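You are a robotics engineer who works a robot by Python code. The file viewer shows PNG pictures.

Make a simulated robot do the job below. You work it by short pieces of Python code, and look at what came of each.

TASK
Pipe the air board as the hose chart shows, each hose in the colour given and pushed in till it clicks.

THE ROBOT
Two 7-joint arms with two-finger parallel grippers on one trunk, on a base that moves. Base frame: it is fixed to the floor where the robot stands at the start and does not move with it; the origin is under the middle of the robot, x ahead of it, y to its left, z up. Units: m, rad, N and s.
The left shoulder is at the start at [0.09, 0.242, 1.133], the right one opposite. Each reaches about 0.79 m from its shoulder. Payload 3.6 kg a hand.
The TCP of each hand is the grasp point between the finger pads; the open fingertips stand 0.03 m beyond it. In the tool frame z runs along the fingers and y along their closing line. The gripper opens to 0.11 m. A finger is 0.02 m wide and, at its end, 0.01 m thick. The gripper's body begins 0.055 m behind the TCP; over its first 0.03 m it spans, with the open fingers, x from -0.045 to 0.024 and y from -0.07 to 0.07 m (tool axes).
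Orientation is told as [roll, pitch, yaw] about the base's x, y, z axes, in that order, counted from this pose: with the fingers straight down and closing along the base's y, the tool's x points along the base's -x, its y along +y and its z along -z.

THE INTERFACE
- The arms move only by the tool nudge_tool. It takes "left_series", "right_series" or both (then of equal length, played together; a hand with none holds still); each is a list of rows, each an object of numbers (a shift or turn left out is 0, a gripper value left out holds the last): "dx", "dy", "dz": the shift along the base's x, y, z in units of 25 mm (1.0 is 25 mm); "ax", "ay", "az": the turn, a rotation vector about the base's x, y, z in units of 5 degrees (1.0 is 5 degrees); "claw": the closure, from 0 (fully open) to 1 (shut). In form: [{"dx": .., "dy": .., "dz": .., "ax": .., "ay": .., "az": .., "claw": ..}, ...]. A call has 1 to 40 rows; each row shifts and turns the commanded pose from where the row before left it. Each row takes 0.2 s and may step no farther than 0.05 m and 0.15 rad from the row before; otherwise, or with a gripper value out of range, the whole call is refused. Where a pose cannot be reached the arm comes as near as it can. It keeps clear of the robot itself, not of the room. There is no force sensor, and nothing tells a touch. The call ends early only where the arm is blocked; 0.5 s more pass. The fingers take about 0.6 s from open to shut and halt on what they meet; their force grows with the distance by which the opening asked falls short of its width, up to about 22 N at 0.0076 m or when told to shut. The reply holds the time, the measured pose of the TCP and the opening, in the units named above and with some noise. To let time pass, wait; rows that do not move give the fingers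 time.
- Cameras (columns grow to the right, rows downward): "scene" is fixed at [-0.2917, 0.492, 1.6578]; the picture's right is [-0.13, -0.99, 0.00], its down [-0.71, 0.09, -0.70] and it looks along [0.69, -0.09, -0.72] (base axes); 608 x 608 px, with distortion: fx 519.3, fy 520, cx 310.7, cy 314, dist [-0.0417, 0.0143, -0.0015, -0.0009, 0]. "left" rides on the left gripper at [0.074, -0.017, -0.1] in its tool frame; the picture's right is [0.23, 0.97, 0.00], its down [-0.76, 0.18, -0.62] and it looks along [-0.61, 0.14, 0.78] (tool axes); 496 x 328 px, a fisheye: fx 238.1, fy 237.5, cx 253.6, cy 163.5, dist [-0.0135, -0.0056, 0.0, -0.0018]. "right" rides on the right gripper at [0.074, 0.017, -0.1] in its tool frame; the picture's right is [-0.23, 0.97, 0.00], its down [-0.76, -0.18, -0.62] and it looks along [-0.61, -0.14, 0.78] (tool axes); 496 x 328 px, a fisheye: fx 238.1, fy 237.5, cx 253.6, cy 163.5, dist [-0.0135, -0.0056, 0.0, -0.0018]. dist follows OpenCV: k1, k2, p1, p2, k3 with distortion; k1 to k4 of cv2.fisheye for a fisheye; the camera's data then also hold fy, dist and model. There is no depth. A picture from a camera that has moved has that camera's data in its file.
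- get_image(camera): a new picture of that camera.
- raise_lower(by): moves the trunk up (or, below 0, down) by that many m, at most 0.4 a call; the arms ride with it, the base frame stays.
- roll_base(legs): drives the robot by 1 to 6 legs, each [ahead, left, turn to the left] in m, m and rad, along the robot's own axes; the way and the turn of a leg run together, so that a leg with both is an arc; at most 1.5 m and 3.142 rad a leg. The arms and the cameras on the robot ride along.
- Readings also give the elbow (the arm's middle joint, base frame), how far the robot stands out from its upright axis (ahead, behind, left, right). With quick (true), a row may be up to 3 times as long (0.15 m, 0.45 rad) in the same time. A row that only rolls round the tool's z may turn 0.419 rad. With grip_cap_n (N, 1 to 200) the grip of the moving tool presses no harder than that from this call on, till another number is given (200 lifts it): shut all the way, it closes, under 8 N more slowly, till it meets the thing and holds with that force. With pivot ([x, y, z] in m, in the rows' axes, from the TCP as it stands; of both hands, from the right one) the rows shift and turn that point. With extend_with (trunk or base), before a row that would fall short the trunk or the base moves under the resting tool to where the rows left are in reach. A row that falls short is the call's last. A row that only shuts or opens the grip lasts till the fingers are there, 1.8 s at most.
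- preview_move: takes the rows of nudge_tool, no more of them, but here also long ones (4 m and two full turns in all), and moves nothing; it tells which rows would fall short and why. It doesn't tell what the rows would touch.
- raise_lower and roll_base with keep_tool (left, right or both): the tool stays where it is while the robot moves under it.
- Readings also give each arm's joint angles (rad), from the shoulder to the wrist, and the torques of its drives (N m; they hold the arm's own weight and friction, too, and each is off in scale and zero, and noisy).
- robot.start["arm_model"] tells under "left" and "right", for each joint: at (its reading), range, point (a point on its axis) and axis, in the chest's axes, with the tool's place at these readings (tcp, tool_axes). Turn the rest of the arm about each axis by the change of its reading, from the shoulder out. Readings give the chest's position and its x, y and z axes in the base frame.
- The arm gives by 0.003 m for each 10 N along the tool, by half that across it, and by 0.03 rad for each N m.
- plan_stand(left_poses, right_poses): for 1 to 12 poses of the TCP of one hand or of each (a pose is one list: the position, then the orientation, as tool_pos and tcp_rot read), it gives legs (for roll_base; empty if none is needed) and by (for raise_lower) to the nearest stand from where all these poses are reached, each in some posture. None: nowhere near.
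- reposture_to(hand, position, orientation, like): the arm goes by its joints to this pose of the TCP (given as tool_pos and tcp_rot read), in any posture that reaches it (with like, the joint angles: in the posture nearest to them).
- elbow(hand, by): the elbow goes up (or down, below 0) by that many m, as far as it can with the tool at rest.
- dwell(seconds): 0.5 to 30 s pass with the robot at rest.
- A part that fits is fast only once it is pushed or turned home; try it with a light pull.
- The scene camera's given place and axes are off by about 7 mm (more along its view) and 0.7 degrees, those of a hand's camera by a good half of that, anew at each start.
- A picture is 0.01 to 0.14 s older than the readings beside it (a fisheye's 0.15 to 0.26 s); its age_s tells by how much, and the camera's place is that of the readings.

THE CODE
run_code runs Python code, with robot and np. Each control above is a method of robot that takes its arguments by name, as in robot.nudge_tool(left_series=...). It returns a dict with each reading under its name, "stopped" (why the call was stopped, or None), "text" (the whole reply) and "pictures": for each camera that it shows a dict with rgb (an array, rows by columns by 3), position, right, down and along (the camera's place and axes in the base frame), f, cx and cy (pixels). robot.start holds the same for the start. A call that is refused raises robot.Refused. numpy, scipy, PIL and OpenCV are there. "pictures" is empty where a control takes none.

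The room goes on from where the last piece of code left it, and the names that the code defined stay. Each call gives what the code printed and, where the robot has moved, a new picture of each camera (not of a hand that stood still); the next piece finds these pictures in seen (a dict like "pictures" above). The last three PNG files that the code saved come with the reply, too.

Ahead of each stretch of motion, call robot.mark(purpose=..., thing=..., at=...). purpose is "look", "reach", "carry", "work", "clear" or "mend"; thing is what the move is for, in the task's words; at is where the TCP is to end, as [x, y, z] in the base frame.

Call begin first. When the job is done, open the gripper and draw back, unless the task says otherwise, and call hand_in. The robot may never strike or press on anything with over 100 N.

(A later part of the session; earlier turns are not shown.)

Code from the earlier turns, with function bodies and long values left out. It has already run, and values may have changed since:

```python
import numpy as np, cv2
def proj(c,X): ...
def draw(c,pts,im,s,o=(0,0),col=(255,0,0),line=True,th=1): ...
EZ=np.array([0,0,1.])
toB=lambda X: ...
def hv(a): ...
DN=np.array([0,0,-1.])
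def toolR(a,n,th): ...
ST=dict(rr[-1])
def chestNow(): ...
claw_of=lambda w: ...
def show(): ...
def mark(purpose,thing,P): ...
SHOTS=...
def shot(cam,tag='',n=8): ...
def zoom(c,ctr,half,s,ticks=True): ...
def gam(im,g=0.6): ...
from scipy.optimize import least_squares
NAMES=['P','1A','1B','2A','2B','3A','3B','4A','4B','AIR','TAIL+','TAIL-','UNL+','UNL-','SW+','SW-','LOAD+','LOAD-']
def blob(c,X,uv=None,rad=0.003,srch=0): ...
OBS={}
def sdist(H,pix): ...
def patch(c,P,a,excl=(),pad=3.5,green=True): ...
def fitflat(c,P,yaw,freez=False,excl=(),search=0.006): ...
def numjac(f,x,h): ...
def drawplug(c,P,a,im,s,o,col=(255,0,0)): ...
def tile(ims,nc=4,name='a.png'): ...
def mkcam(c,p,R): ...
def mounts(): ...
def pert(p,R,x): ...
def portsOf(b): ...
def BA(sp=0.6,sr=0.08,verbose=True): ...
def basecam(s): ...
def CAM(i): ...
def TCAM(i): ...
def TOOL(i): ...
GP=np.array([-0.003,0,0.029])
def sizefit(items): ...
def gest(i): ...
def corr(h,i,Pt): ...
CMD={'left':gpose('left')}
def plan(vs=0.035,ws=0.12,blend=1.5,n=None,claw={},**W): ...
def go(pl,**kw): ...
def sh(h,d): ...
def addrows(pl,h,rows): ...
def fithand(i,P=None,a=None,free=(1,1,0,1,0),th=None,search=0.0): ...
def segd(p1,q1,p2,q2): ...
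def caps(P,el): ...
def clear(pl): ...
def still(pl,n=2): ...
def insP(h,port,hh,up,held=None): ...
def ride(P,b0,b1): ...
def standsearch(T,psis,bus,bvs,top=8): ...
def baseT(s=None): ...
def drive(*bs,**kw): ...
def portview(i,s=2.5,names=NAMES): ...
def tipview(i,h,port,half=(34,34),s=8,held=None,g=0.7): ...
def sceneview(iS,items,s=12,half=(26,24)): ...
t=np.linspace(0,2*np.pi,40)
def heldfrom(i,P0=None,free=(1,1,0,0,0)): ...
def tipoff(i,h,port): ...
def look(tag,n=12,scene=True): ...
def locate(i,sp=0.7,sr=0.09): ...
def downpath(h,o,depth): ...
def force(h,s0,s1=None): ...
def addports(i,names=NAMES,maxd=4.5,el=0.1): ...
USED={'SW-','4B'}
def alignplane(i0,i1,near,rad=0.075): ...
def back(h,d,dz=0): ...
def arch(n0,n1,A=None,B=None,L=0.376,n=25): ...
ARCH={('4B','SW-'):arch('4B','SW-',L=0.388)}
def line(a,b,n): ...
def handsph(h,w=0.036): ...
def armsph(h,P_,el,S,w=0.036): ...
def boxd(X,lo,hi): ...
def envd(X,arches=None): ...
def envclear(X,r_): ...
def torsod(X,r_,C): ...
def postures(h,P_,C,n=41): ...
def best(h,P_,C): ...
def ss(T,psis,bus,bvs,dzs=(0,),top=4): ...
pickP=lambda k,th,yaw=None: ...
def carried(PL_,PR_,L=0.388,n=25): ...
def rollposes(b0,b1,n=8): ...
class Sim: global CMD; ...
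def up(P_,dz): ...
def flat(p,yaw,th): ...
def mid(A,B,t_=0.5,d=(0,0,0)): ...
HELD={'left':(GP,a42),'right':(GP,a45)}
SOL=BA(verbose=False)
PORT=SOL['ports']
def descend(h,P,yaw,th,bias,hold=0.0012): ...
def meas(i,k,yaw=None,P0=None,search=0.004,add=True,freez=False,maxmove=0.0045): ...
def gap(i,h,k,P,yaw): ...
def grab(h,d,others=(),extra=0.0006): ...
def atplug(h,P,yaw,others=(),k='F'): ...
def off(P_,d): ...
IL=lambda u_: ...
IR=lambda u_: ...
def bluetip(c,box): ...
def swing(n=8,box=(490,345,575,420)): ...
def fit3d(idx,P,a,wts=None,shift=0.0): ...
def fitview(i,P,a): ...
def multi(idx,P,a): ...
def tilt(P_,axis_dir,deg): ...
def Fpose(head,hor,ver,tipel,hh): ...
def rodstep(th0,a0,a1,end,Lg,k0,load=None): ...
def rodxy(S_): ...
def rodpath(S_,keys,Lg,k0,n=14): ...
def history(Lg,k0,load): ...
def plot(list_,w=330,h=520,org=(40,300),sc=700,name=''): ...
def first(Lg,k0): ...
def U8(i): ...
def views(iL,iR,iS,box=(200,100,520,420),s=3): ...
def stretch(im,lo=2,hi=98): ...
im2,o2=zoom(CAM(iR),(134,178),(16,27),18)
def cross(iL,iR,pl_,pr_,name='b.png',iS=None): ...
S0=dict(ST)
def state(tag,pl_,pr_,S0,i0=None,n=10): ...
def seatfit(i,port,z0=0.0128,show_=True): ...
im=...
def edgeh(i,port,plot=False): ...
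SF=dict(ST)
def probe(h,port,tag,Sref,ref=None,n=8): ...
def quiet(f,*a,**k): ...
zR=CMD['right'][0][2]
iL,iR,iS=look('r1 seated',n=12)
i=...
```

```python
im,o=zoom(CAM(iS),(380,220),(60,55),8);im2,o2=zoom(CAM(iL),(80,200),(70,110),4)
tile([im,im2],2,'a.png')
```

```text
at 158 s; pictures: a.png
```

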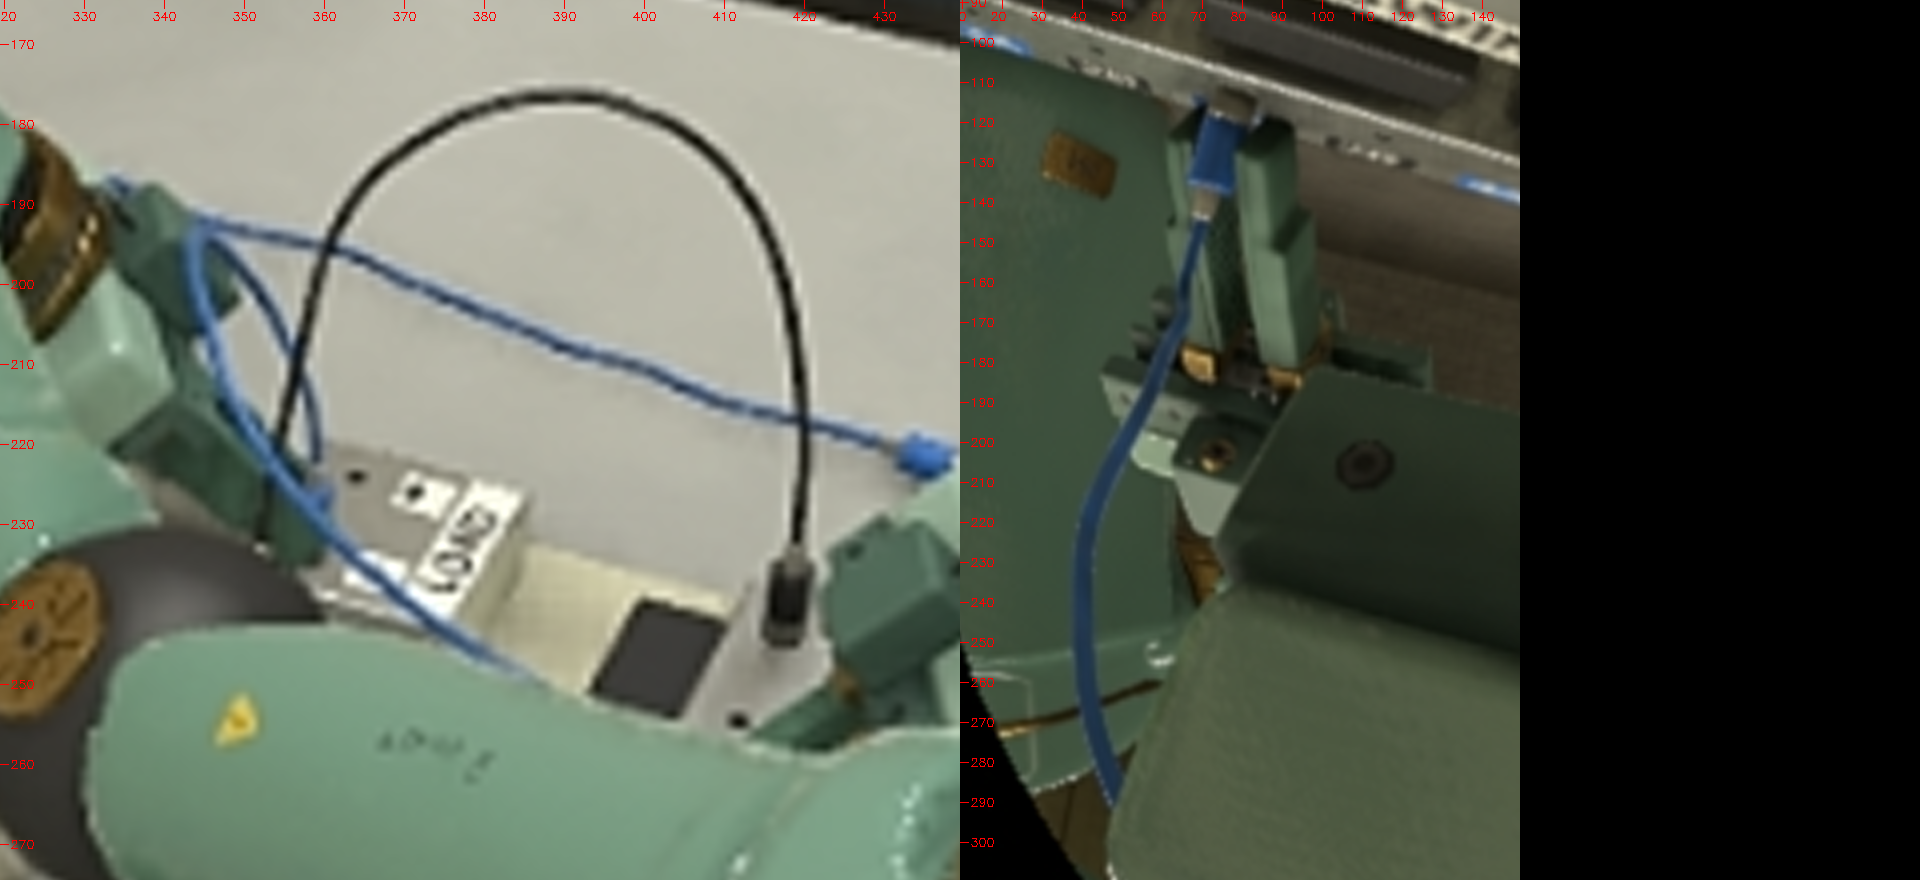

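```python
def fithose(X0,views,L=0.385,wb=1.0):
    """X0: start polyline (ends fixed, upright); views: [(cam,[(u,v),..],weight)]"""
    X0=np.array(X0,float);n=len(X0);ds=L/(n-1)
    def full(x): return np.vstack([X0[0],x.reshape(-1,3),X0[-1]])
    def res(x):
        X=full(x);D=np.diff(X,axis=0);l=np.linalg.norm(D,axis=1);T_=np.vstack([EZ,D/l[:,None],-EZ]);r=[(l-ds)/0.0005,(np.diff(T_,axis=0)*3*wb).ravel()]
        for c,pts,w in views:
            q=proj(c,X);A,B=q[:-1],q[1:];pts=np.array(pts,float);d=B-A
            tt=np.clip(np.einsum('pkj,kj->pk',pts[:,None]-A[None],d)/(d*d).sum(1),0,1);e=np.linalg.norm(pts[:,None]-(A[None]+tt[...,None]*d[None]),axis=2).min(1);r.append(e*w)
        return np.concatenate(r)
    o=least_squares(res,X0[1:-1].ravel(),x_scale=0.003,max_nfev=150);X=full(o.x);print('cost %.1f'%o.cost);return X
sp=[(359,220),(358.7,214),(356,207),(352,200),(348,195),(345,193.5),(343.6,198),(345,205),(348,213),(353,221),(360,230),(368,238),(376,244.5),(384,249)]
lp=[(69,147),(66,165),(60,182),(52,198),(44,213),(40.5,228),(40,245),(41.5,263),(45,280),(48,288)]
X0=arch('3A','LOAD+',L=0.385);w_=np.sin(np.linspace(0,np.pi,len(X0)))[:,None];X0=X0+w_*[-0.04,0.05,-0.03]
Xr1=fithose(X0,[(CAM(iS),sp,1.0),(CAM(iL),lp,0.5)]);print(Xr1.round(3))
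ARCH[('3A','LOAD+')]=Xr1;USED|={'3A','LOAD+'}
draw(CAM(iS),Xr1,im,8,o);draw(CAM(iL),Xr1,im2,4,o2);draw(CAM(iS),ARCH[('4B','SW-')] if ('4B','SW-') in ARCH else list(ARCH.values())[0],im,8,o,(0,255,0));tile([im,im2],2,'a.png');print(list(ARCH))
```

```text
cost 11.9
[[0.176 0.003 0.878]
 [0.177 0.012 0.891]
 [0.178 0.025 0.9  ]
 [0.179 0.04  0.907]
 [0.178 0.055 0.912]
 [0.177 0.07  0.919]
 [0.175 0.083 0.927]
 [0.172 0.096 0.937]
 [0.17  0.106 0.949]
 [0.172 0.112 0.964]
 [0.176 0.116 0.979]
 [0.183 0.123 0.992]
 [0.192 0.133 1.   ]
 [0.201 0.145 1.005]
 [0.212 0.157 1.004]
 [0.222 0.168 0.998]
 [0.232 0.174 0.987]
 [0.239 0.177 0.973]
 [0.245 0.177 0.958]
 [0.249 0.175 0.942]
 [0.254 0.171 0.927]
 [0.26  0.167 0.913]
 [0.267 0.162 0.9  ]
 [0.278 0.157 0.889]
 [0.289 0.153 0.878]]
[('4B', 'SW-'), ('3A', 'LOAD+')]
at 158 s; pictures: a.png
```

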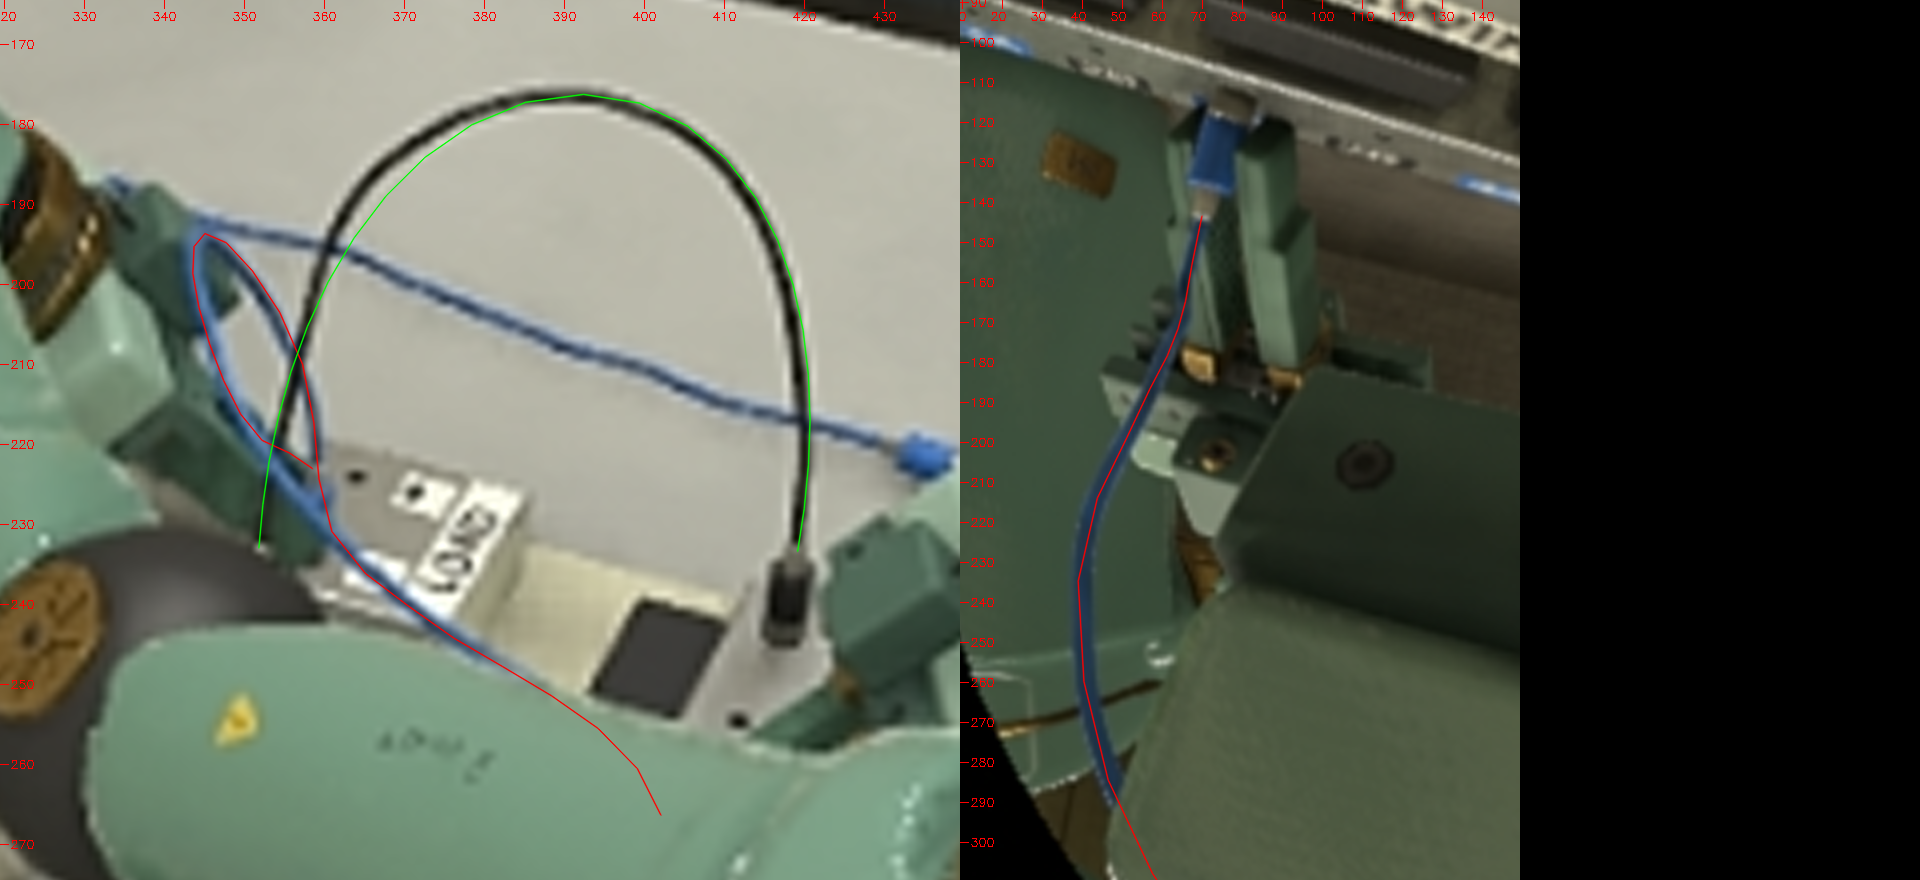

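```python
def fithose(X0,views,L=0.385,wb=1.0):
    """views: [(cam,ordered picks,weight,(s0,s1))], s from 0 at X0[0] to 1"""
    X0=np.array(X0,float);n=len(X0);ds=L/(n-1);S_=[]
    for c,pts,w,(s0,s1) in views: S_.append(np.linspace(s0,s1,len(pts)))
    full=lambda x:np.vstack([X0[0],x.reshape(-1,3),X0[-1]]);sg=np.linspace(0,1,n);sf=np.linspace(0,1,300)
    at=lambda X,s:np.c_[[np.interp(s,sg,X[:,k]) for k in range(3)]].T
    x=X0[1:-1].ravel()
    for it in range(14):
        ws=[0.05,0.1,0.2,0.3][it] if it<4 else 1
        X=full(x);TN=[]
        for (c,pts,w,_),s in zip(views,S_):
            d=proj(c,at(X,np.clip(s+.01,0,1)))-proj(c,at(X,np.clip(s-.01,0,1)));d/=np.linalg.norm(d,axis=1)[:,None]+1e-9;TN.append(d)
        def res(x):
            X=full(x);D=np.diff(X,axis=0);l=np.linalg.norm(D,axis=1);T_=np.vstack([EZ,D/l[:,None],-EZ]);r=[(l-ds)/0.001,(np.diff(T_,axis=0)*3*wb).ravel()]
            for (c,pts,w,_),s,d in zip(views,S_,TN):
                e=proj(c,at(X,s))-np.array(pts,float);r+= [(e[:,0]*d[:,1]-e[:,1]*d[:,0])*w*ws,(e*d).sum(1)*w*ws*(1 if it<4 else 0.15)]
            return np.concatenate(r)
        o=least_squares(res,x,x_scale=0.003,max_nfev=8);x=o.x;X=full(x)
        for k,(c,pts,w,_) in enumerate(views):
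            q=proj(c,at(X,sf));e=np.linalg.norm(np.array(pts,float)[:,None]-q[None],axis=2)+1e3*(abs(sf[None]-S_[k][:,None])>0.06);S_[k]=sf[e.argmin(1)]
    print('cost %.1f'%o.cost);return X
Xr1=fithose(X0,[(CAM(iS),sp,1.0,(0.97,0.2)),(CAM(iL),lp,0.5,(0.02,0.6))]);print(Xr1.round(3))
ARCH[('3A','LOAD+')]=Xr1
im,o=zoom(CAM(iS),(380,220),(60,55),8);im2,o2=zoom(CAM(iL),(80,200),(70,110),4)
draw(CAM(iS),Xr1,im,8,o);draw(CAM(iL),Xr1,im2,4,o2);tile([im,im2],2,'a.png')
```

```text
cost 6.7
[[0.176 0.003 0.878]
 [0.177 0.01  0.892]
 [0.178 0.023 0.902]
 [0.179 0.038 0.907]
 [0.178 0.053 0.912]
 [0.177 0.068 0.917]
 [0.175 0.081 0.926]
 [0.172 0.093 0.936]
 [0.171 0.105 0.946]
 [0.173 0.117 0.956]
 [0.176 0.13  0.966]
 [0.182 0.141 0.975]
 [0.19  0.152 0.984]
 [0.202 0.161 0.99 ]
 [0.216 0.169 0.992]
 [0.23  0.175 0.99 ]
 [0.244 0.179 0.984]
 [0.257 0.18  0.975]
 [0.269 0.178 0.964]
 [0.278 0.174 0.952]
 [0.285 0.169 0.938]
 [0.288 0.162 0.924]
 [0.29  0.157 0.909]
 [0.29  0.153 0.894]
 [0.289 0.153 0.878]]
at 158 s; pictures: a.png
```

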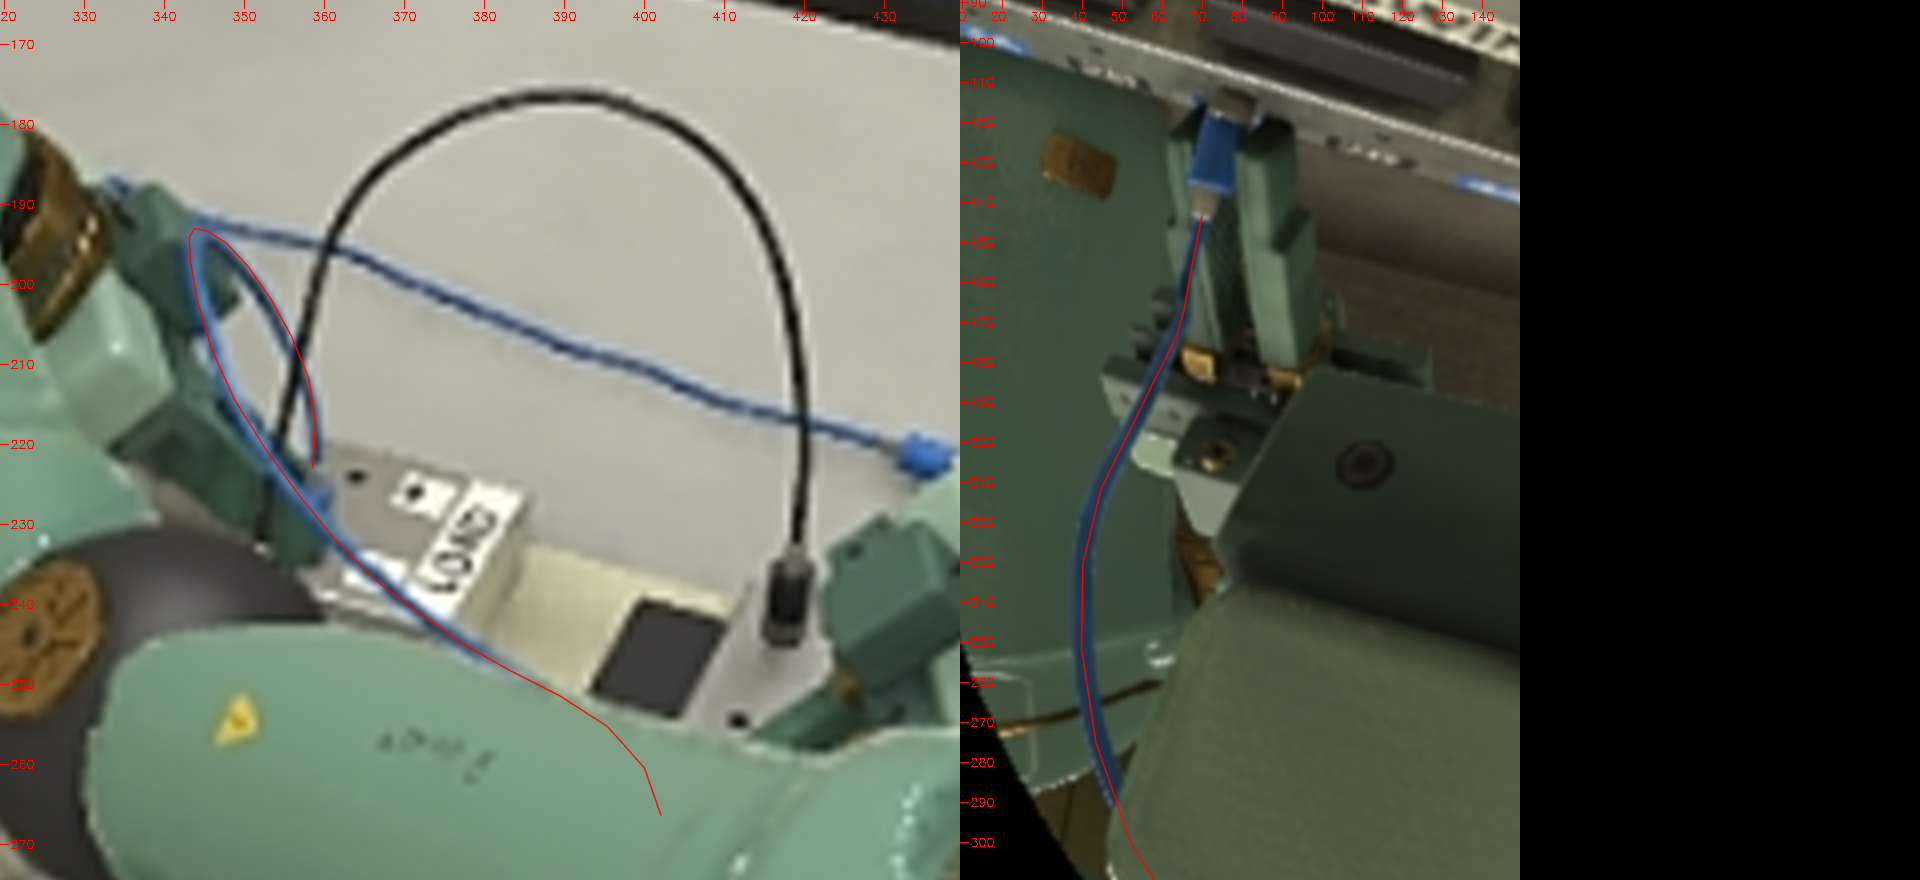

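```python
def onplug(port,hh,th=44,dz=0.0):
    """grasp pose on a seated plug"""
    return (PORT[port]+[0,0,0.0128+dz],toolR(DN,hv(hh),th))
print('GP',GP)
C=chestNow();keepA=dict(ARCH)
for h,port,hs in(('left','SW-',(110,120,130,140,150)),('right','4B',(270,280,290,300,310,320))):
    for hh in hs:
        P_=onplug(port,hh,dz=0.002);A2={k:(v if k!=('4B','SW-') else v[3:-3]) for k,v in keepA.items()}
        ARCH.clear();ARCH.update(A2);x=best(h,P_,C);ARCH.clear();ARCH.update(keepA)
        print(h,hh,None if x is None else 'mg %.2f d %.3f arm %s hand %s tor %.2f q %s'%(x['mg'],x['d'],x['arm'],x['hand'],x['tor'],x['q'].round(2)))
```

```text
GP [-0.003  0.     0.029]
left 110 mg 0.15 d 0.591 arm (0.04194124729298344, 'arch3A') hand (0.019594567480365366, 'arch3A') tor 0.34 q [ 1.45  0.48 -1.15  0.6   2.66 -2.13 -1.12]
left 120 mg 0.35 d 0.568 arm (0.04126271904197027, 'arch3A') hand (0.02341866568741443, 'arch3A') tor 0.34 q [ 1.34  0.61 -1.02  0.88  2.51 -1.93 -0.98]
left 130 mg 0.31 d 0.543 arm (0.03856524774968919, 'arch3A') hand (0.022739411471641685, 'arch3A') tor 0.34 q [ 1.4   0.76 -1.28  1.09  2.55 -1.57 -0.98]
left 140 mg 0.31 d 0.518 arm (0.033112906020592296, 'arch3A') hand (0.01789807004389847, 'arch3A') tor 0.33 q [ 1.52  0.87 -1.54  1.27  2.55 -1.24 -0.96]
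left 150 mg 0.25 d 0.491 arm (0.026209475578761875, 'arch3A') hand (0.010278077354165232, 'arch3A') tor 0.33 q [ 1.75  0.92 -1.92  1.43  2.61 -0.88 -0.98]
right 270 mg 0.25 d 0.418 arm (0.0732034690191789, 'arch4B') hand (0.024432797914244582, 'manif') tor 0.19 q [ 1.85  0.28 -2.05  1.81 -2.61  0.74 -2.09]
right 280 mg 0.50 d 0.429 arm (0.07353177677271328, 'arch4B') hand (0.024432797914244582, 'manif') tor 0.21 q [ 1.85  0.32 -2.05  1.75 -2.36  0.55 -2.38]
right 290 mg 0.34 d 0.445 arm (0.07369164139448456, 'arch4B') hand (0.024432797914244582, 'manif') tor 0.21 q [ 1.07  0.31 -1.02  1.68 -2.51  1.3   2.66]
right 300 mg 0.53 d 0.465 arm (0.0736788918901436, 'arch4B') hand (0.024432797914244582, 'manif') tor 0.23 q [ 1.2   0.35 -1.15  1.57 -2.2   1.19  2.47]
right 310 mg 0.52 d 0.489 arm (0.07349386032176014, 'arch4B') hand (0.024432797914244582, 'manif') tor 0.24 q [ 1.83  0.3  -2.05  1.45 -0.94  0.57  2.09]
right 320 mg 0.52 d 0.514 arm (0.07314137722703293, 'arch4B') hand (0.024432797914244582, 'manif') tor 0.25 q [ 1.82  0.25 -2.05  1.3  -0.78  0.78  1.7 ]
at 158 s; pictures: none, as the robot has not moved
```

```python
quiet(go,still(plan(left=[sh('left',[0,0,-0.0012])],right=[sh('right',[0,0,0.0013])],n=1),2))
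iR=quiet(probe,'right','3A','light2',S0)
def onplug(port,hh,th=44,dz=0.001,Pt=(0,0,0.029)):
    R=toolR(DN,hv(hh),th);return (PORT[port]+[0,0,0.0128+dz]+R@(GP-np.array(Pt)),R)
def bk(P_,d,dz=0): return (P_[0]-P_[1][:,2]*d+[0,0,dz],P_[1])
BL=np.array([-0.0045,-0.0012,0.004]);BRt=np.array([-0.0005,-0.0025,0.0005])
gL=off(onplug('SW-',125),-BL);gR=off(onplug('4B',282),-BRt)
wl=[back('left',0.04),off(bk(gL,0.05),[0.012,0.006,0]),bk(gL,0.028)];wr=[back('right',0.04),bk(gR,0.05),bk(gR,0.028)]
s=Sim();s.arms(left=wl,right=wr)
```

```text
>> light2 t 158.5 cmd -6.7 read -7.7 tip [-0.22 -0.11 -8.98] edge 7.8 F [ 0.9  2.  -3.1]
    left rows 8 bad [] mg 0.49 d 0.595 |J6| 2.08 q [ 1.23  0.58 -0.68  0.93  2.35 -2.08 -0.79] el [-0.07  0.11  1.01]
    right rows 8 bad [] mg 0.33 d 0.416 |J6| 0.68 q [ 1.77  0.43 -1.88  1.82 -2.28  0.68 -2.67] el [ 0.47 -0.41  1.12]
arms | lhand 4 arch3A@0, larm 26 arch3A@0, rhand 23 arch3A@0
at 159 s; pictures: scene
```

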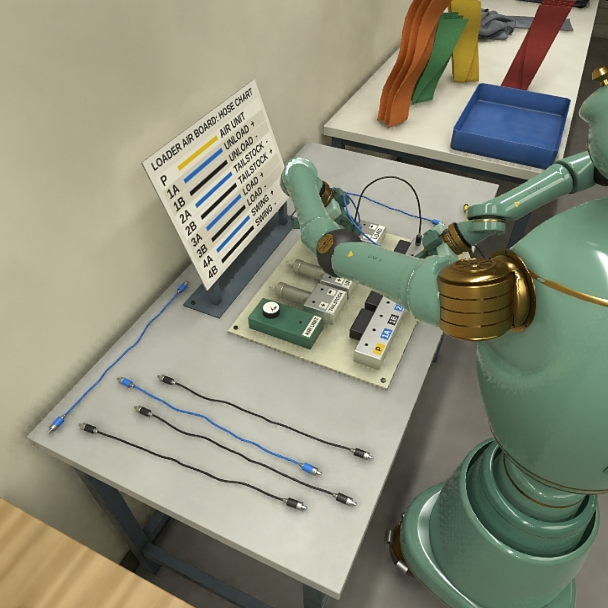

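```python
def densearch(k,A):
    s=np.linspace(0,1,len(A));sf=np.linspace(0,1,120);X=np.c_[[np.interp(sf,s,A[:,i]) for i in range(3)]].T;r=np.full(len(X),0.002)
    for E in(A[0],A[-1]):
        zz=np.linspace(-0.030,0,11);X=np.vstack([X,E+np.outer(zz,EZ)]);r=np.r_[r,np.where(zz<-0.006,0.0065,0.003)]
    return X,r
def fingpts(w):
    o=[]
    for sg in(1,-1):
        for z,th_ in((0.027,0.010),(0.018,0.010),(0.008,0.011),(-0.003,0.013),(-0.015,0.015),(-0.028,0.017),(-0.04,0.018)):
            for x in(-0.007,0,0.007):
                for y in(0.003,th_-0.003): o.append([x,sg*(w/2+y),z])
    return np.array(o)
def tipclear(poses,w,label=''):
    F=fingpts(w);m={}
    for j,(p,R) in enumerate(poses):
        X=p+(F-GP)@R.T
        for k,A in ARCH.items():
            Y,r=densearch(k,A);d=(np.linalg.norm(X[:,None]-Y[None],axis=2)-r).min()-0.003
            if k[0] not in m or d<m[k[0]][0]: m[k[0]]=(d,j)
        for k,d in envd(X,{}).items():
            if k not in m or d.min()-0.003<m[k][0]: m[k]=(d.min()-0.003,j)
    print(label,'fingers:',', '.join('%s %.0f@%d'%(k,v[0]*1e3,v[1]) for k,v in m.items() if v[0]<0.025))
wl=[back('left',0.062),bk(gL,0.052),bk(gL,0.028)];wr=[back('right',0.045),bk(gR,0.05),bk(gR,0.028)]
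pl=plan(left=wl,right=wr,n=11,blend=1.0)
for h in CMD: tipclear([off(p,BL if h=='left' else BRt) for p in pl[1][h]],0.027,h);print([np.round(p[0]*1e3).astype(int).tolist() for p in pl[1][h]])
s=Sim();s.arms(left=wl,right=wr,n=11)
```

```text
left fingers: 4B 8@0, 3A 6@0, cyl 9@0
[[293, 157, 858], [288, 163, 867], [283, 171, 877], [278, 179, 887], [271, 185, 894], [261, 187, 897], [249, 185, 897], [238, 182, 894], [235, 177, 888], [236, 171, 881], [238, 168, 877]]
right fingers: 4B 18@10, 3A 7@0, manif 10@0
[[179, 1, 863], [184, -10, 875], [194, -20, 886], [211, -23, 890], [232, -24, 892], [253, -25, 893], [273, -25, 894], [294, -26, 895], [311, -24, 893], [315, -17, 886], [315, -12, 880]]
    left rows 11 bad [] mg 0.43 d 0.597 |J6| 2.08 q [ 1.23  0.58 -0.68  0.93  2.35 -2.08 -0.79] el [-0.07  0.11  1.01]
    right rows 11 bad [] mg 0.33 d 0.416 |J6| 0.68 q [ 1.77  0.43 -1.88  1.82 -2.28  0.68 -2.67] el [ 0.47 -0.41  1.12]
arms | lhand 4 arch3A@0, larm 26 arch3A@0, rhand 21 arch3A@0
at 159 s; pictures: none, as the robot has not moved
```

```python
def release(wl,wr,w=0.027,n=None,blend=1.0,claw=None,**kw):
    W={h:x for h,x in(('left',wl),('right',wr)) if x is not None}
    pl=plan(n=n,blend=blend,claw=claw or {},**W,**kw)
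    for h in W: pl[0][h+'_series'].insert(0,dict(claw=claw_of(w)))
    return pl
mark('mend','black hose plugs at SWING - and 4B',gL)
pl=release(wl,wr,n=11);go(still(pl,2))
iL,iR,iS=look('k1 pre',n=12)
for i in (iL,iR): addports(i);locate(i)
for h,i in(('left',iL),('right',iR)): print(h,'est-cmd',np.round((gest(i)[0]-CMD[h][0])*1e3,1))
ims=[]
for i,p_ in((iL,'SW-'),(iL,'LOAD+'),(iR,'4B'),(iR,'3A')):
    print(p_,edgeh(i,p_));c=CAM(i);im,o=zoom(c,proj(c,PORT[p_]+[0,0,0.012])[0],(28,34),7);im=gam(im,.7);drawplug(c,PORT[p_]+[0,0,0.0128],DN,im,7,o);ims.append(im)
tile(ims,4,'a.png')
```

```text
left err mm [-5.6 -1.8  4.2] deg [0.47 0.33 0.45] w 0.0266 tq [16.23, 3.94, 5.14, 4.14, 0.72, 0.46, 0.03]
right err mm [-0.8 -3.3  0.1] deg [ 0.58 -0.21 -0.22] w 0.027 tq [16.33, -0.23, 7.44, 0.98, -0.31, -0.46, 0.07]
shot 124 left k1 pre
shot 125 right k1 pre
shot 126 scene k1 pre
shot 124 ports ['1B', '2A', '2B', '3B', 'LOAD-'] median off [-1.09  0.69]
  located 124 [ 1.5  -0.27 -1.36  0.03  0.04 -0.06] rms px 0.06
shot 125 ports ['1A', '1B', '2A', '2B', '3B', '4A'] median off [ 0.2 -0.1]
  located 125 [-0.1  -0.09  0.29 -0.   -0.01  0.03] rms px 0.10
left est-cmd [-6.2 -0.3  5.3]
right est-cmd [-0.9 -2.6 -1.2]
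SW- (np.float64(9.1), 22)
LOAD+ (np.float64(8.1), 19)
4B (np.float64(9.3), 22)
3A (np.float64(8.1), 17)
at 162 s; pictures: scene, right, left, a.png
```

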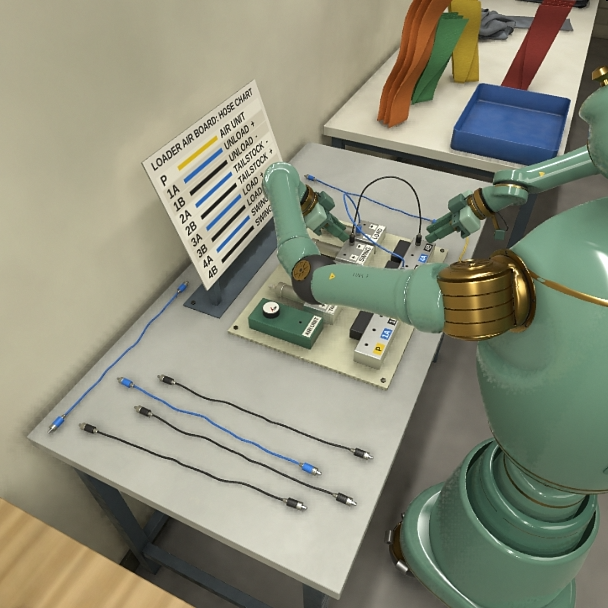

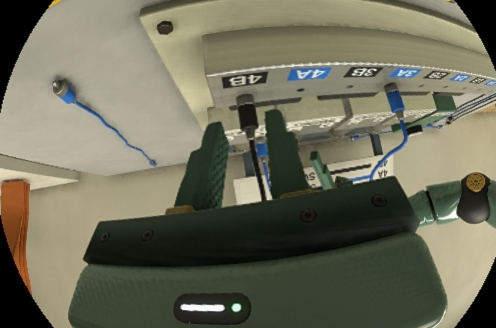

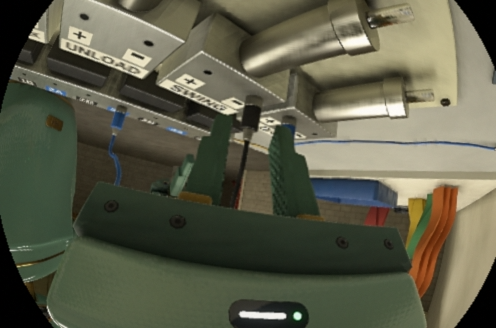

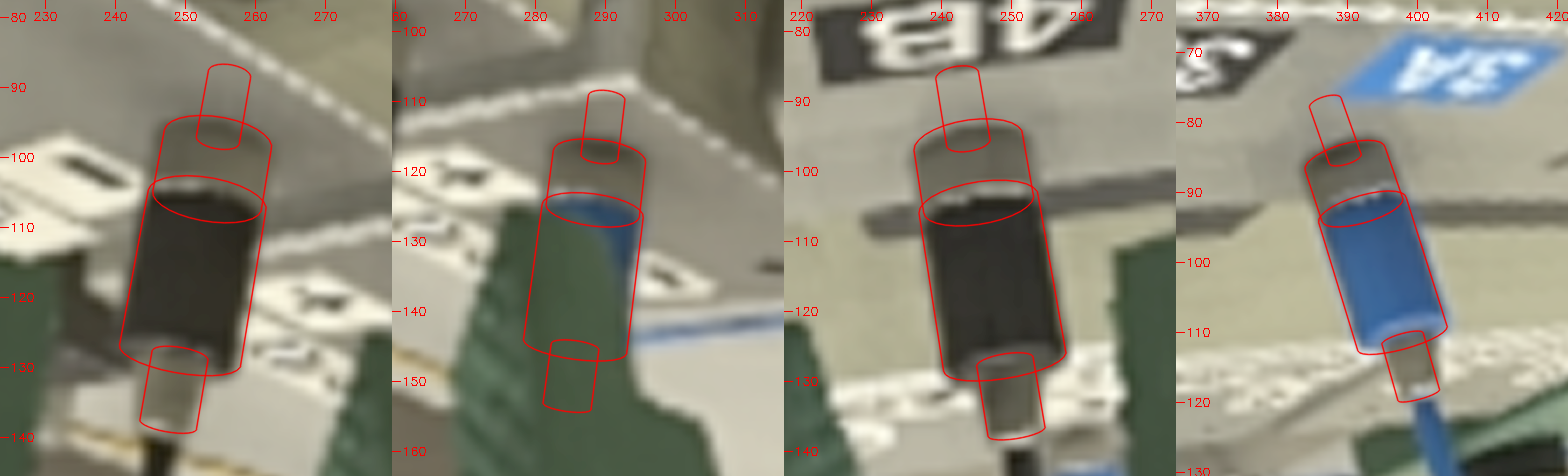

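```python
BL=np.array([-0.0060,-0.0006,0.0052]);BRt=np.array([-0.0008,-0.0027,-0.0004])
gL=off(onplug('SW-',125),-BL);gR=off(onplug('4B',282),-BRt)
go(still(plan(left=[gL],right=[gR],n=3),1));Sg=dict(ST)
iL,iR,_=look('k1 at',n=8,scene=False)
for i in (iL,iR): addports(i);locate(i)
def inhand(i,port,dz=0.0):
    p,R=TOOL(i);return R.T@(PORT[port]+[0,0,0.0128+dz]-p),R.T@DN
print(inhand(iL,'SW-',0.001)[0]*1e3,inhand(iR,'4B',0.0012)[0]*1e3)
```

```text
left err mm [-7.  -0.8  5.2] deg [0.54 0.33 0.72] w 0.0266 tq [16.73, 3.8, 5.04, 4.46, 0.77, 0.39, 0.05]
right err mm [ 0.6 -3.8 -2.5] deg [ 0.58 -0.21 -0.22] w 0.027 tq [16.47, -0.07, 7.68, 1.11, -0.26, -0.51, 0.04]
shot 127 left k1 at
shot 128 right k1 at
shot 127 ports ['2A', '2B', '3B', 'UNL+', 'UNL-', 'SW+'] median off [ 0.42 -0.43]
  located 127 [ 0.9   0.6  -1.01 -0.05 -0.12 -0.05] rms px 0.14
shot 128 ports [] median off [0. 0.]
[-0.1394  0.2967 31.0138] [-2.828   1.2968 28.6747]
at 163 s; pictures: scene, right, left
```

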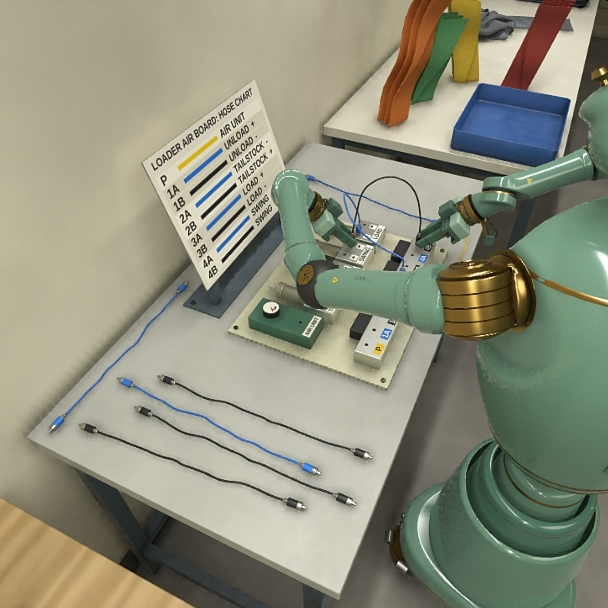

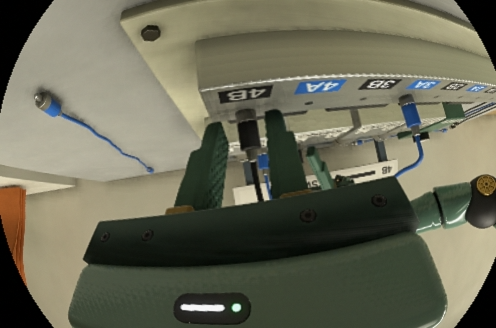

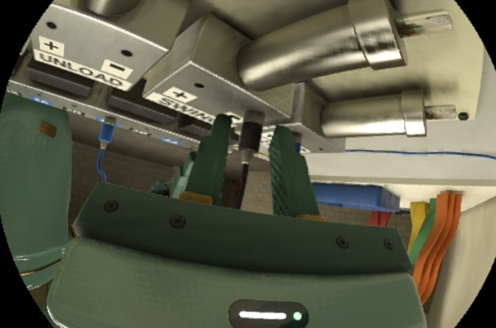

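```python
addports(iR,maxd=8);locate(iR);print(inhand(iR,'4B',0.0012)[0]*1e3)
ims=[]
for i,p_ in((iL,'SW-'),(iR,'4B')):
    c=CAM(i);im,o=zoom(c,proj(c,PORT[p_]+[0,0,0.012])[0],(70,40),6);im=gam(im,.7);drawplug(c,PORT[p_]+[0,0,0.0138],DN,im,6,o)
    for n_ in PORT: draw(c,PORT[n_]+0.0032*np.c_[np.cos(t),np.sin(t),0*t],im,6,o,(0,255,255))
    ims.append(im)
tile(ims,2,'a.png')
```

```text
shot 128 ports [] median off [0. 0.]
[-2.828   1.2968 28.6747]
at 163 s; pictures: a.png
```

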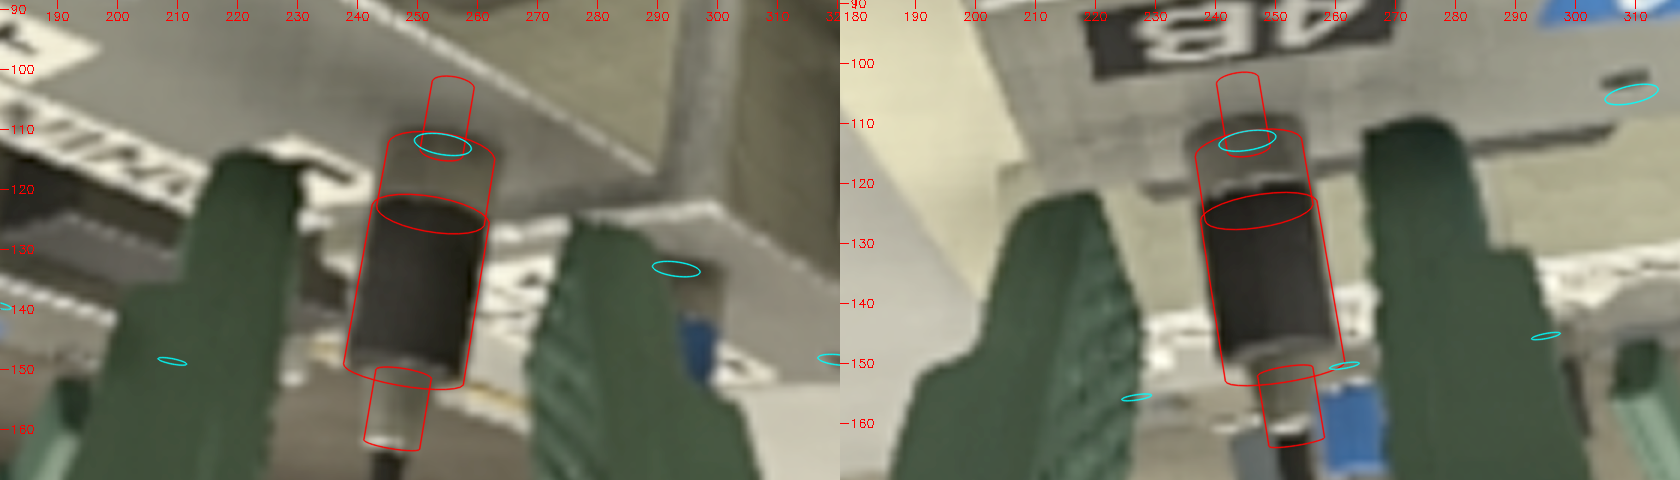

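```python
def addports(i,names=NAMES,maxd=7,el=0.1):
    c=CAM(i);cand=[]
    for n in names:
        if n in USED: continue
        d=PORT[n]-c['position']
        if d@c['along']<0.02 or -d[2]/np.linalg.norm(d)<el: continue
        uv0=proj(c,PORT[n])[0]
        if SHOTS[i]['cam']!='scene' and np.hypot(uv0[0]-253.6,uv0[1]-163.5)>250: continue
        cand.append((n,uv0))
    def run(med):
        out={};offs=[]
        for n,uv0 in cand:
            b_=blob(c,PORT[n],uv0+med,rad=0.0029)
            if b_ is None: continue
            if b_[2]<-7*b_[3] and b_[2]<-30 and np.linalg.norm(b_[0]-uv0)<maxd and 1.6<b_[1]<3.9: out[n]=b_[0];offs.append(b_[0]-uv0)
        med=np.median(offs,0) if offs else med
        return {n:v for (n,v),o in zip(out.items(),offs) if np.linalg.norm(o-med)<1.3},med
    out,med=run(np.zeros(2))
    if len(out)<3:
        for m0 in((0,-2),(0,2),(0,-3.7),(0,3.7)):
            o2,m2=run(np.array(m0,float))
            if len(o2)>len(out): out,med=o2,m2
    out,med=run(med)
    d=OBS.setdefault(i,{})
    for k in [k for k in d if isinstance(k,str)]: d.pop(k)
    d.update(out);print('shot',i,'ports',list(out),'median off',np.round(med,2))
SOL['nz'][iR]=np.zeros(6);addports(iR);locate(iR);print(inhand(iR,'4B',0.0012)[0]*1e3)
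```

```text
shot 128 ports ['1B', '2A', '2B', '3B', '4A'] median off [-0.82 -1.95]
  located 128 [ 0.54  1.53  0.06 -0.05  0.03  0.07] rms px 0.10
[-1.3654  0.9655 29.6537]
at 163 s; pictures: none, as the robot has not moved
```

```python
dL=CMD['left'][1]@np.array([0,0.0003,0.0016]);dR=CMD['right'][1]@np.array([-0.0008,0.0008,0.0004])
pl=plan(left=[sh('left',dL)],right=[sh('right',dR)],n=1)
for h in CMD: addrows(pl,h,[dict(claw=1.0)])
go(still(pl,1))
iL,iR,_=look('k1 closed',n=10,scene=False);ims=[]
for h,i,p_,dz in(('left',iL,'SW-',0.001),('right',iR,'4B',0.0012)):
    addports(i);locate(i);P,a=inhand(i,p_,dz);print(h,np.round(P*1e3,2),'theta %.1f side %.1f'%(np.degrees(np.arctan2(a[0],a[2])),np.degrees(np.arcsin(a[1]))),force(h,Sg));HELD[h]=(P,a)
    ims+=tipview(i,h,p_,half=(30,38),s=7)
tile(ims,4,'a.png')
```

```text
left err mm [-4.8 -0.5  6.1] deg [0.58 0.26 0.8 ] w 0.0129 tq [14.82, 3.23, 4.49, 4.4, 0.8, 0.22, 0.01]
right err mm [ 0.3 -3.6 -0.3] deg [ 0.54 -0.05 -0.23] w 0.0125 tq [18.13, -0.34, 8.2, 0.06, -0.4, -0.65, -0.03]
shot 129 left k1 closed
shot 130 right k1 closed
shot 129 ports ['2A', '2B', 'UNL+', 'UNL-', 'SW+', 'LOAD-'] median off [0.02 0.9 ]
  located 129 [ 0.56 -0.5  -0.7  -0.03 -0.11 -0.05] rms px 0.11
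left [ 0.4  -0.3  28.33] theta 43.5 side -0.0 [0.6 2.1 2. ]
left SW- tip-port mm [ 0.   0.  -7.4] axis lean deg [0. 0.]
shot 130 ports ['2A', '2B', '3B', '4A'] median off [0.82 0.63]
  located 130 [-0.43 -0.57  0.59  0.02 -0.01 -0.02] rms px 0.10
right [-1.2  -0.33 28.17] theta 44.4 side 0.2 [-1.  -2.8 -0.7]
right 4B tip-port mm [ 0.   0.  -7.2] axis lean deg [-0.  0.]
at 164 s; pictures: scene, right, left, a.png
```

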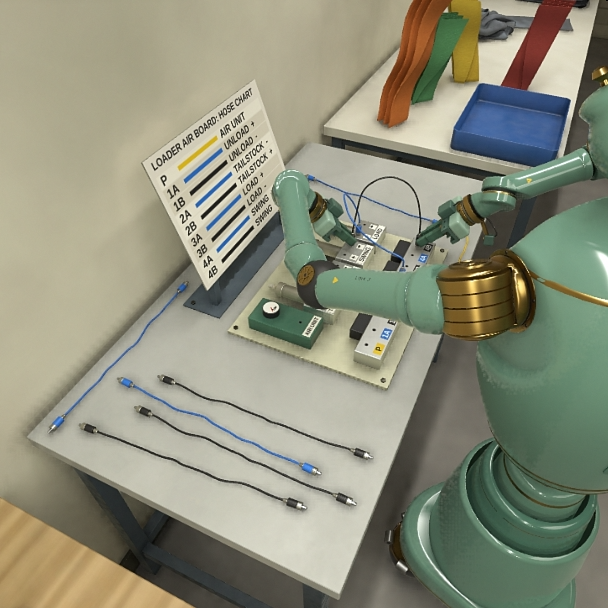

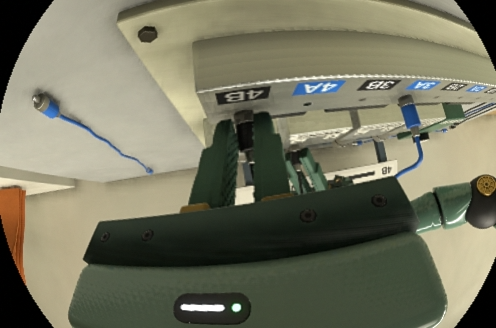

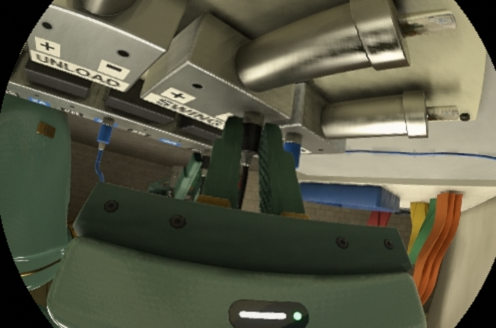

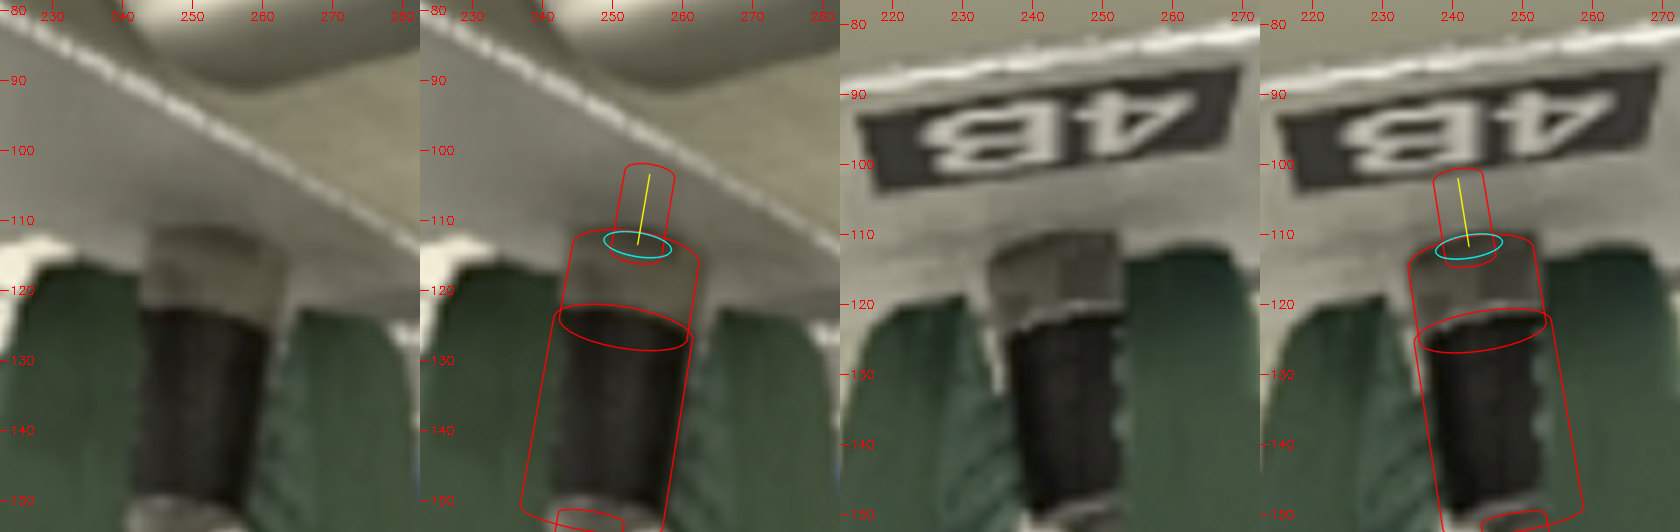

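```python
def probe(h,port,tag,Sref,n=8):
    shot(h,tag,n);i=len(SHOTS)-1;addports(i);locate(i);o=tipoff(i,h,port);F=force(h,Sref);e=edgeh(i,port)[0]
    print('>>',h,port,tag,'t',ST['t'],'tip',np.round(o*1e3,2),'edge',e,'F',F,'w',ST[h+'_grip_width'],'ports',len(OBS.get(i,{})));return dict(i=i,o=o,F=F,e=e)
def both(ports,tag,Sref): return {h:quiet(probe,h,p_,tag,Sref) for h,p_ in ports.items()}
def seat(ports,M,S_):
    """M: probes at the hover (hands last moved down). enter, press home, light pull"""
    z0={h:CMD[h][0][2]-M[h]['o'][2] for h in ports}      # command height that puts the free tip on the port face
    W={h:downpath(h,M[h]['o'],0.005) for h in ports};quiet(go,still(plan(n=4,blend=0,**W),1));m=both(ports,'in',S_)
    def pic(m): tile(sum([tipview(m[h]['i'],h,p_,half=(30,38),s=7) for h,p_ in ports.items()],[]),4,'a.png')
    if any(m[h]['o'][2]>-0.0013 for h in ports): print('NOT IN');pic(m);return None
    quiet(go,still(plan(n=4,**{h:[sh(h,[0,0,-0.0122 if h=='left' else -0.0115])] for h in ports}),1));m=both(ports,'home',S_)
    if any(m[h]['e']>8.25 or m[h]['F'][2]<12.5 for h in ports): print('NOT HOME?');pic(m);return m,z0
    quiet(go,still(plan(n=3,**{h:[sh(h,[0,0,z0[h]+m[h]['o'][2]+0.0024-CMD[h][0][2]])] for h in ports}),2));m=both(ports,'light pull',S_);pic(m);return m,z0
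ports=dict(left='SW-',right='4B')
quiet(go,plan(left=[sh('left',[0,0,0.0145])],right=[sh('right',[0,0,0.0145])],n=4))
quiet(go,still(plan(left=[sh('left',[0,0,-0.0035])],right=[sh('right',[0,0,-0.0035])],n=1),1));S0=dict(ST);M=both(ports,'clear',S0)
tile(sum([tipview(M[h]['i'],h,p_,half=(30,38),s=7) for h,p_ in ports.items()],[]),4,'a.png')
```

```text
>> left SW- clear t 165.5 tip [-0.98 -0.5   3.29] edge 5.7 F [0. 0. 0.] w 0.0126 ports 3
>> right 4B clear t 165.5 tip [ 0.63 -0.14  5.76] edge 6.1 F [0. 0. 0.] w 0.0125 ports 6
left SW- tip-port mm [-0.98 -0.5   3.29] axis lean deg [-0.1  0.1]
right 4B tip-port mm [ 0.63 -0.14  5.76] axis lean deg [0.  0.2]
at 166 s; pictures: scene, right, left, a.png
```

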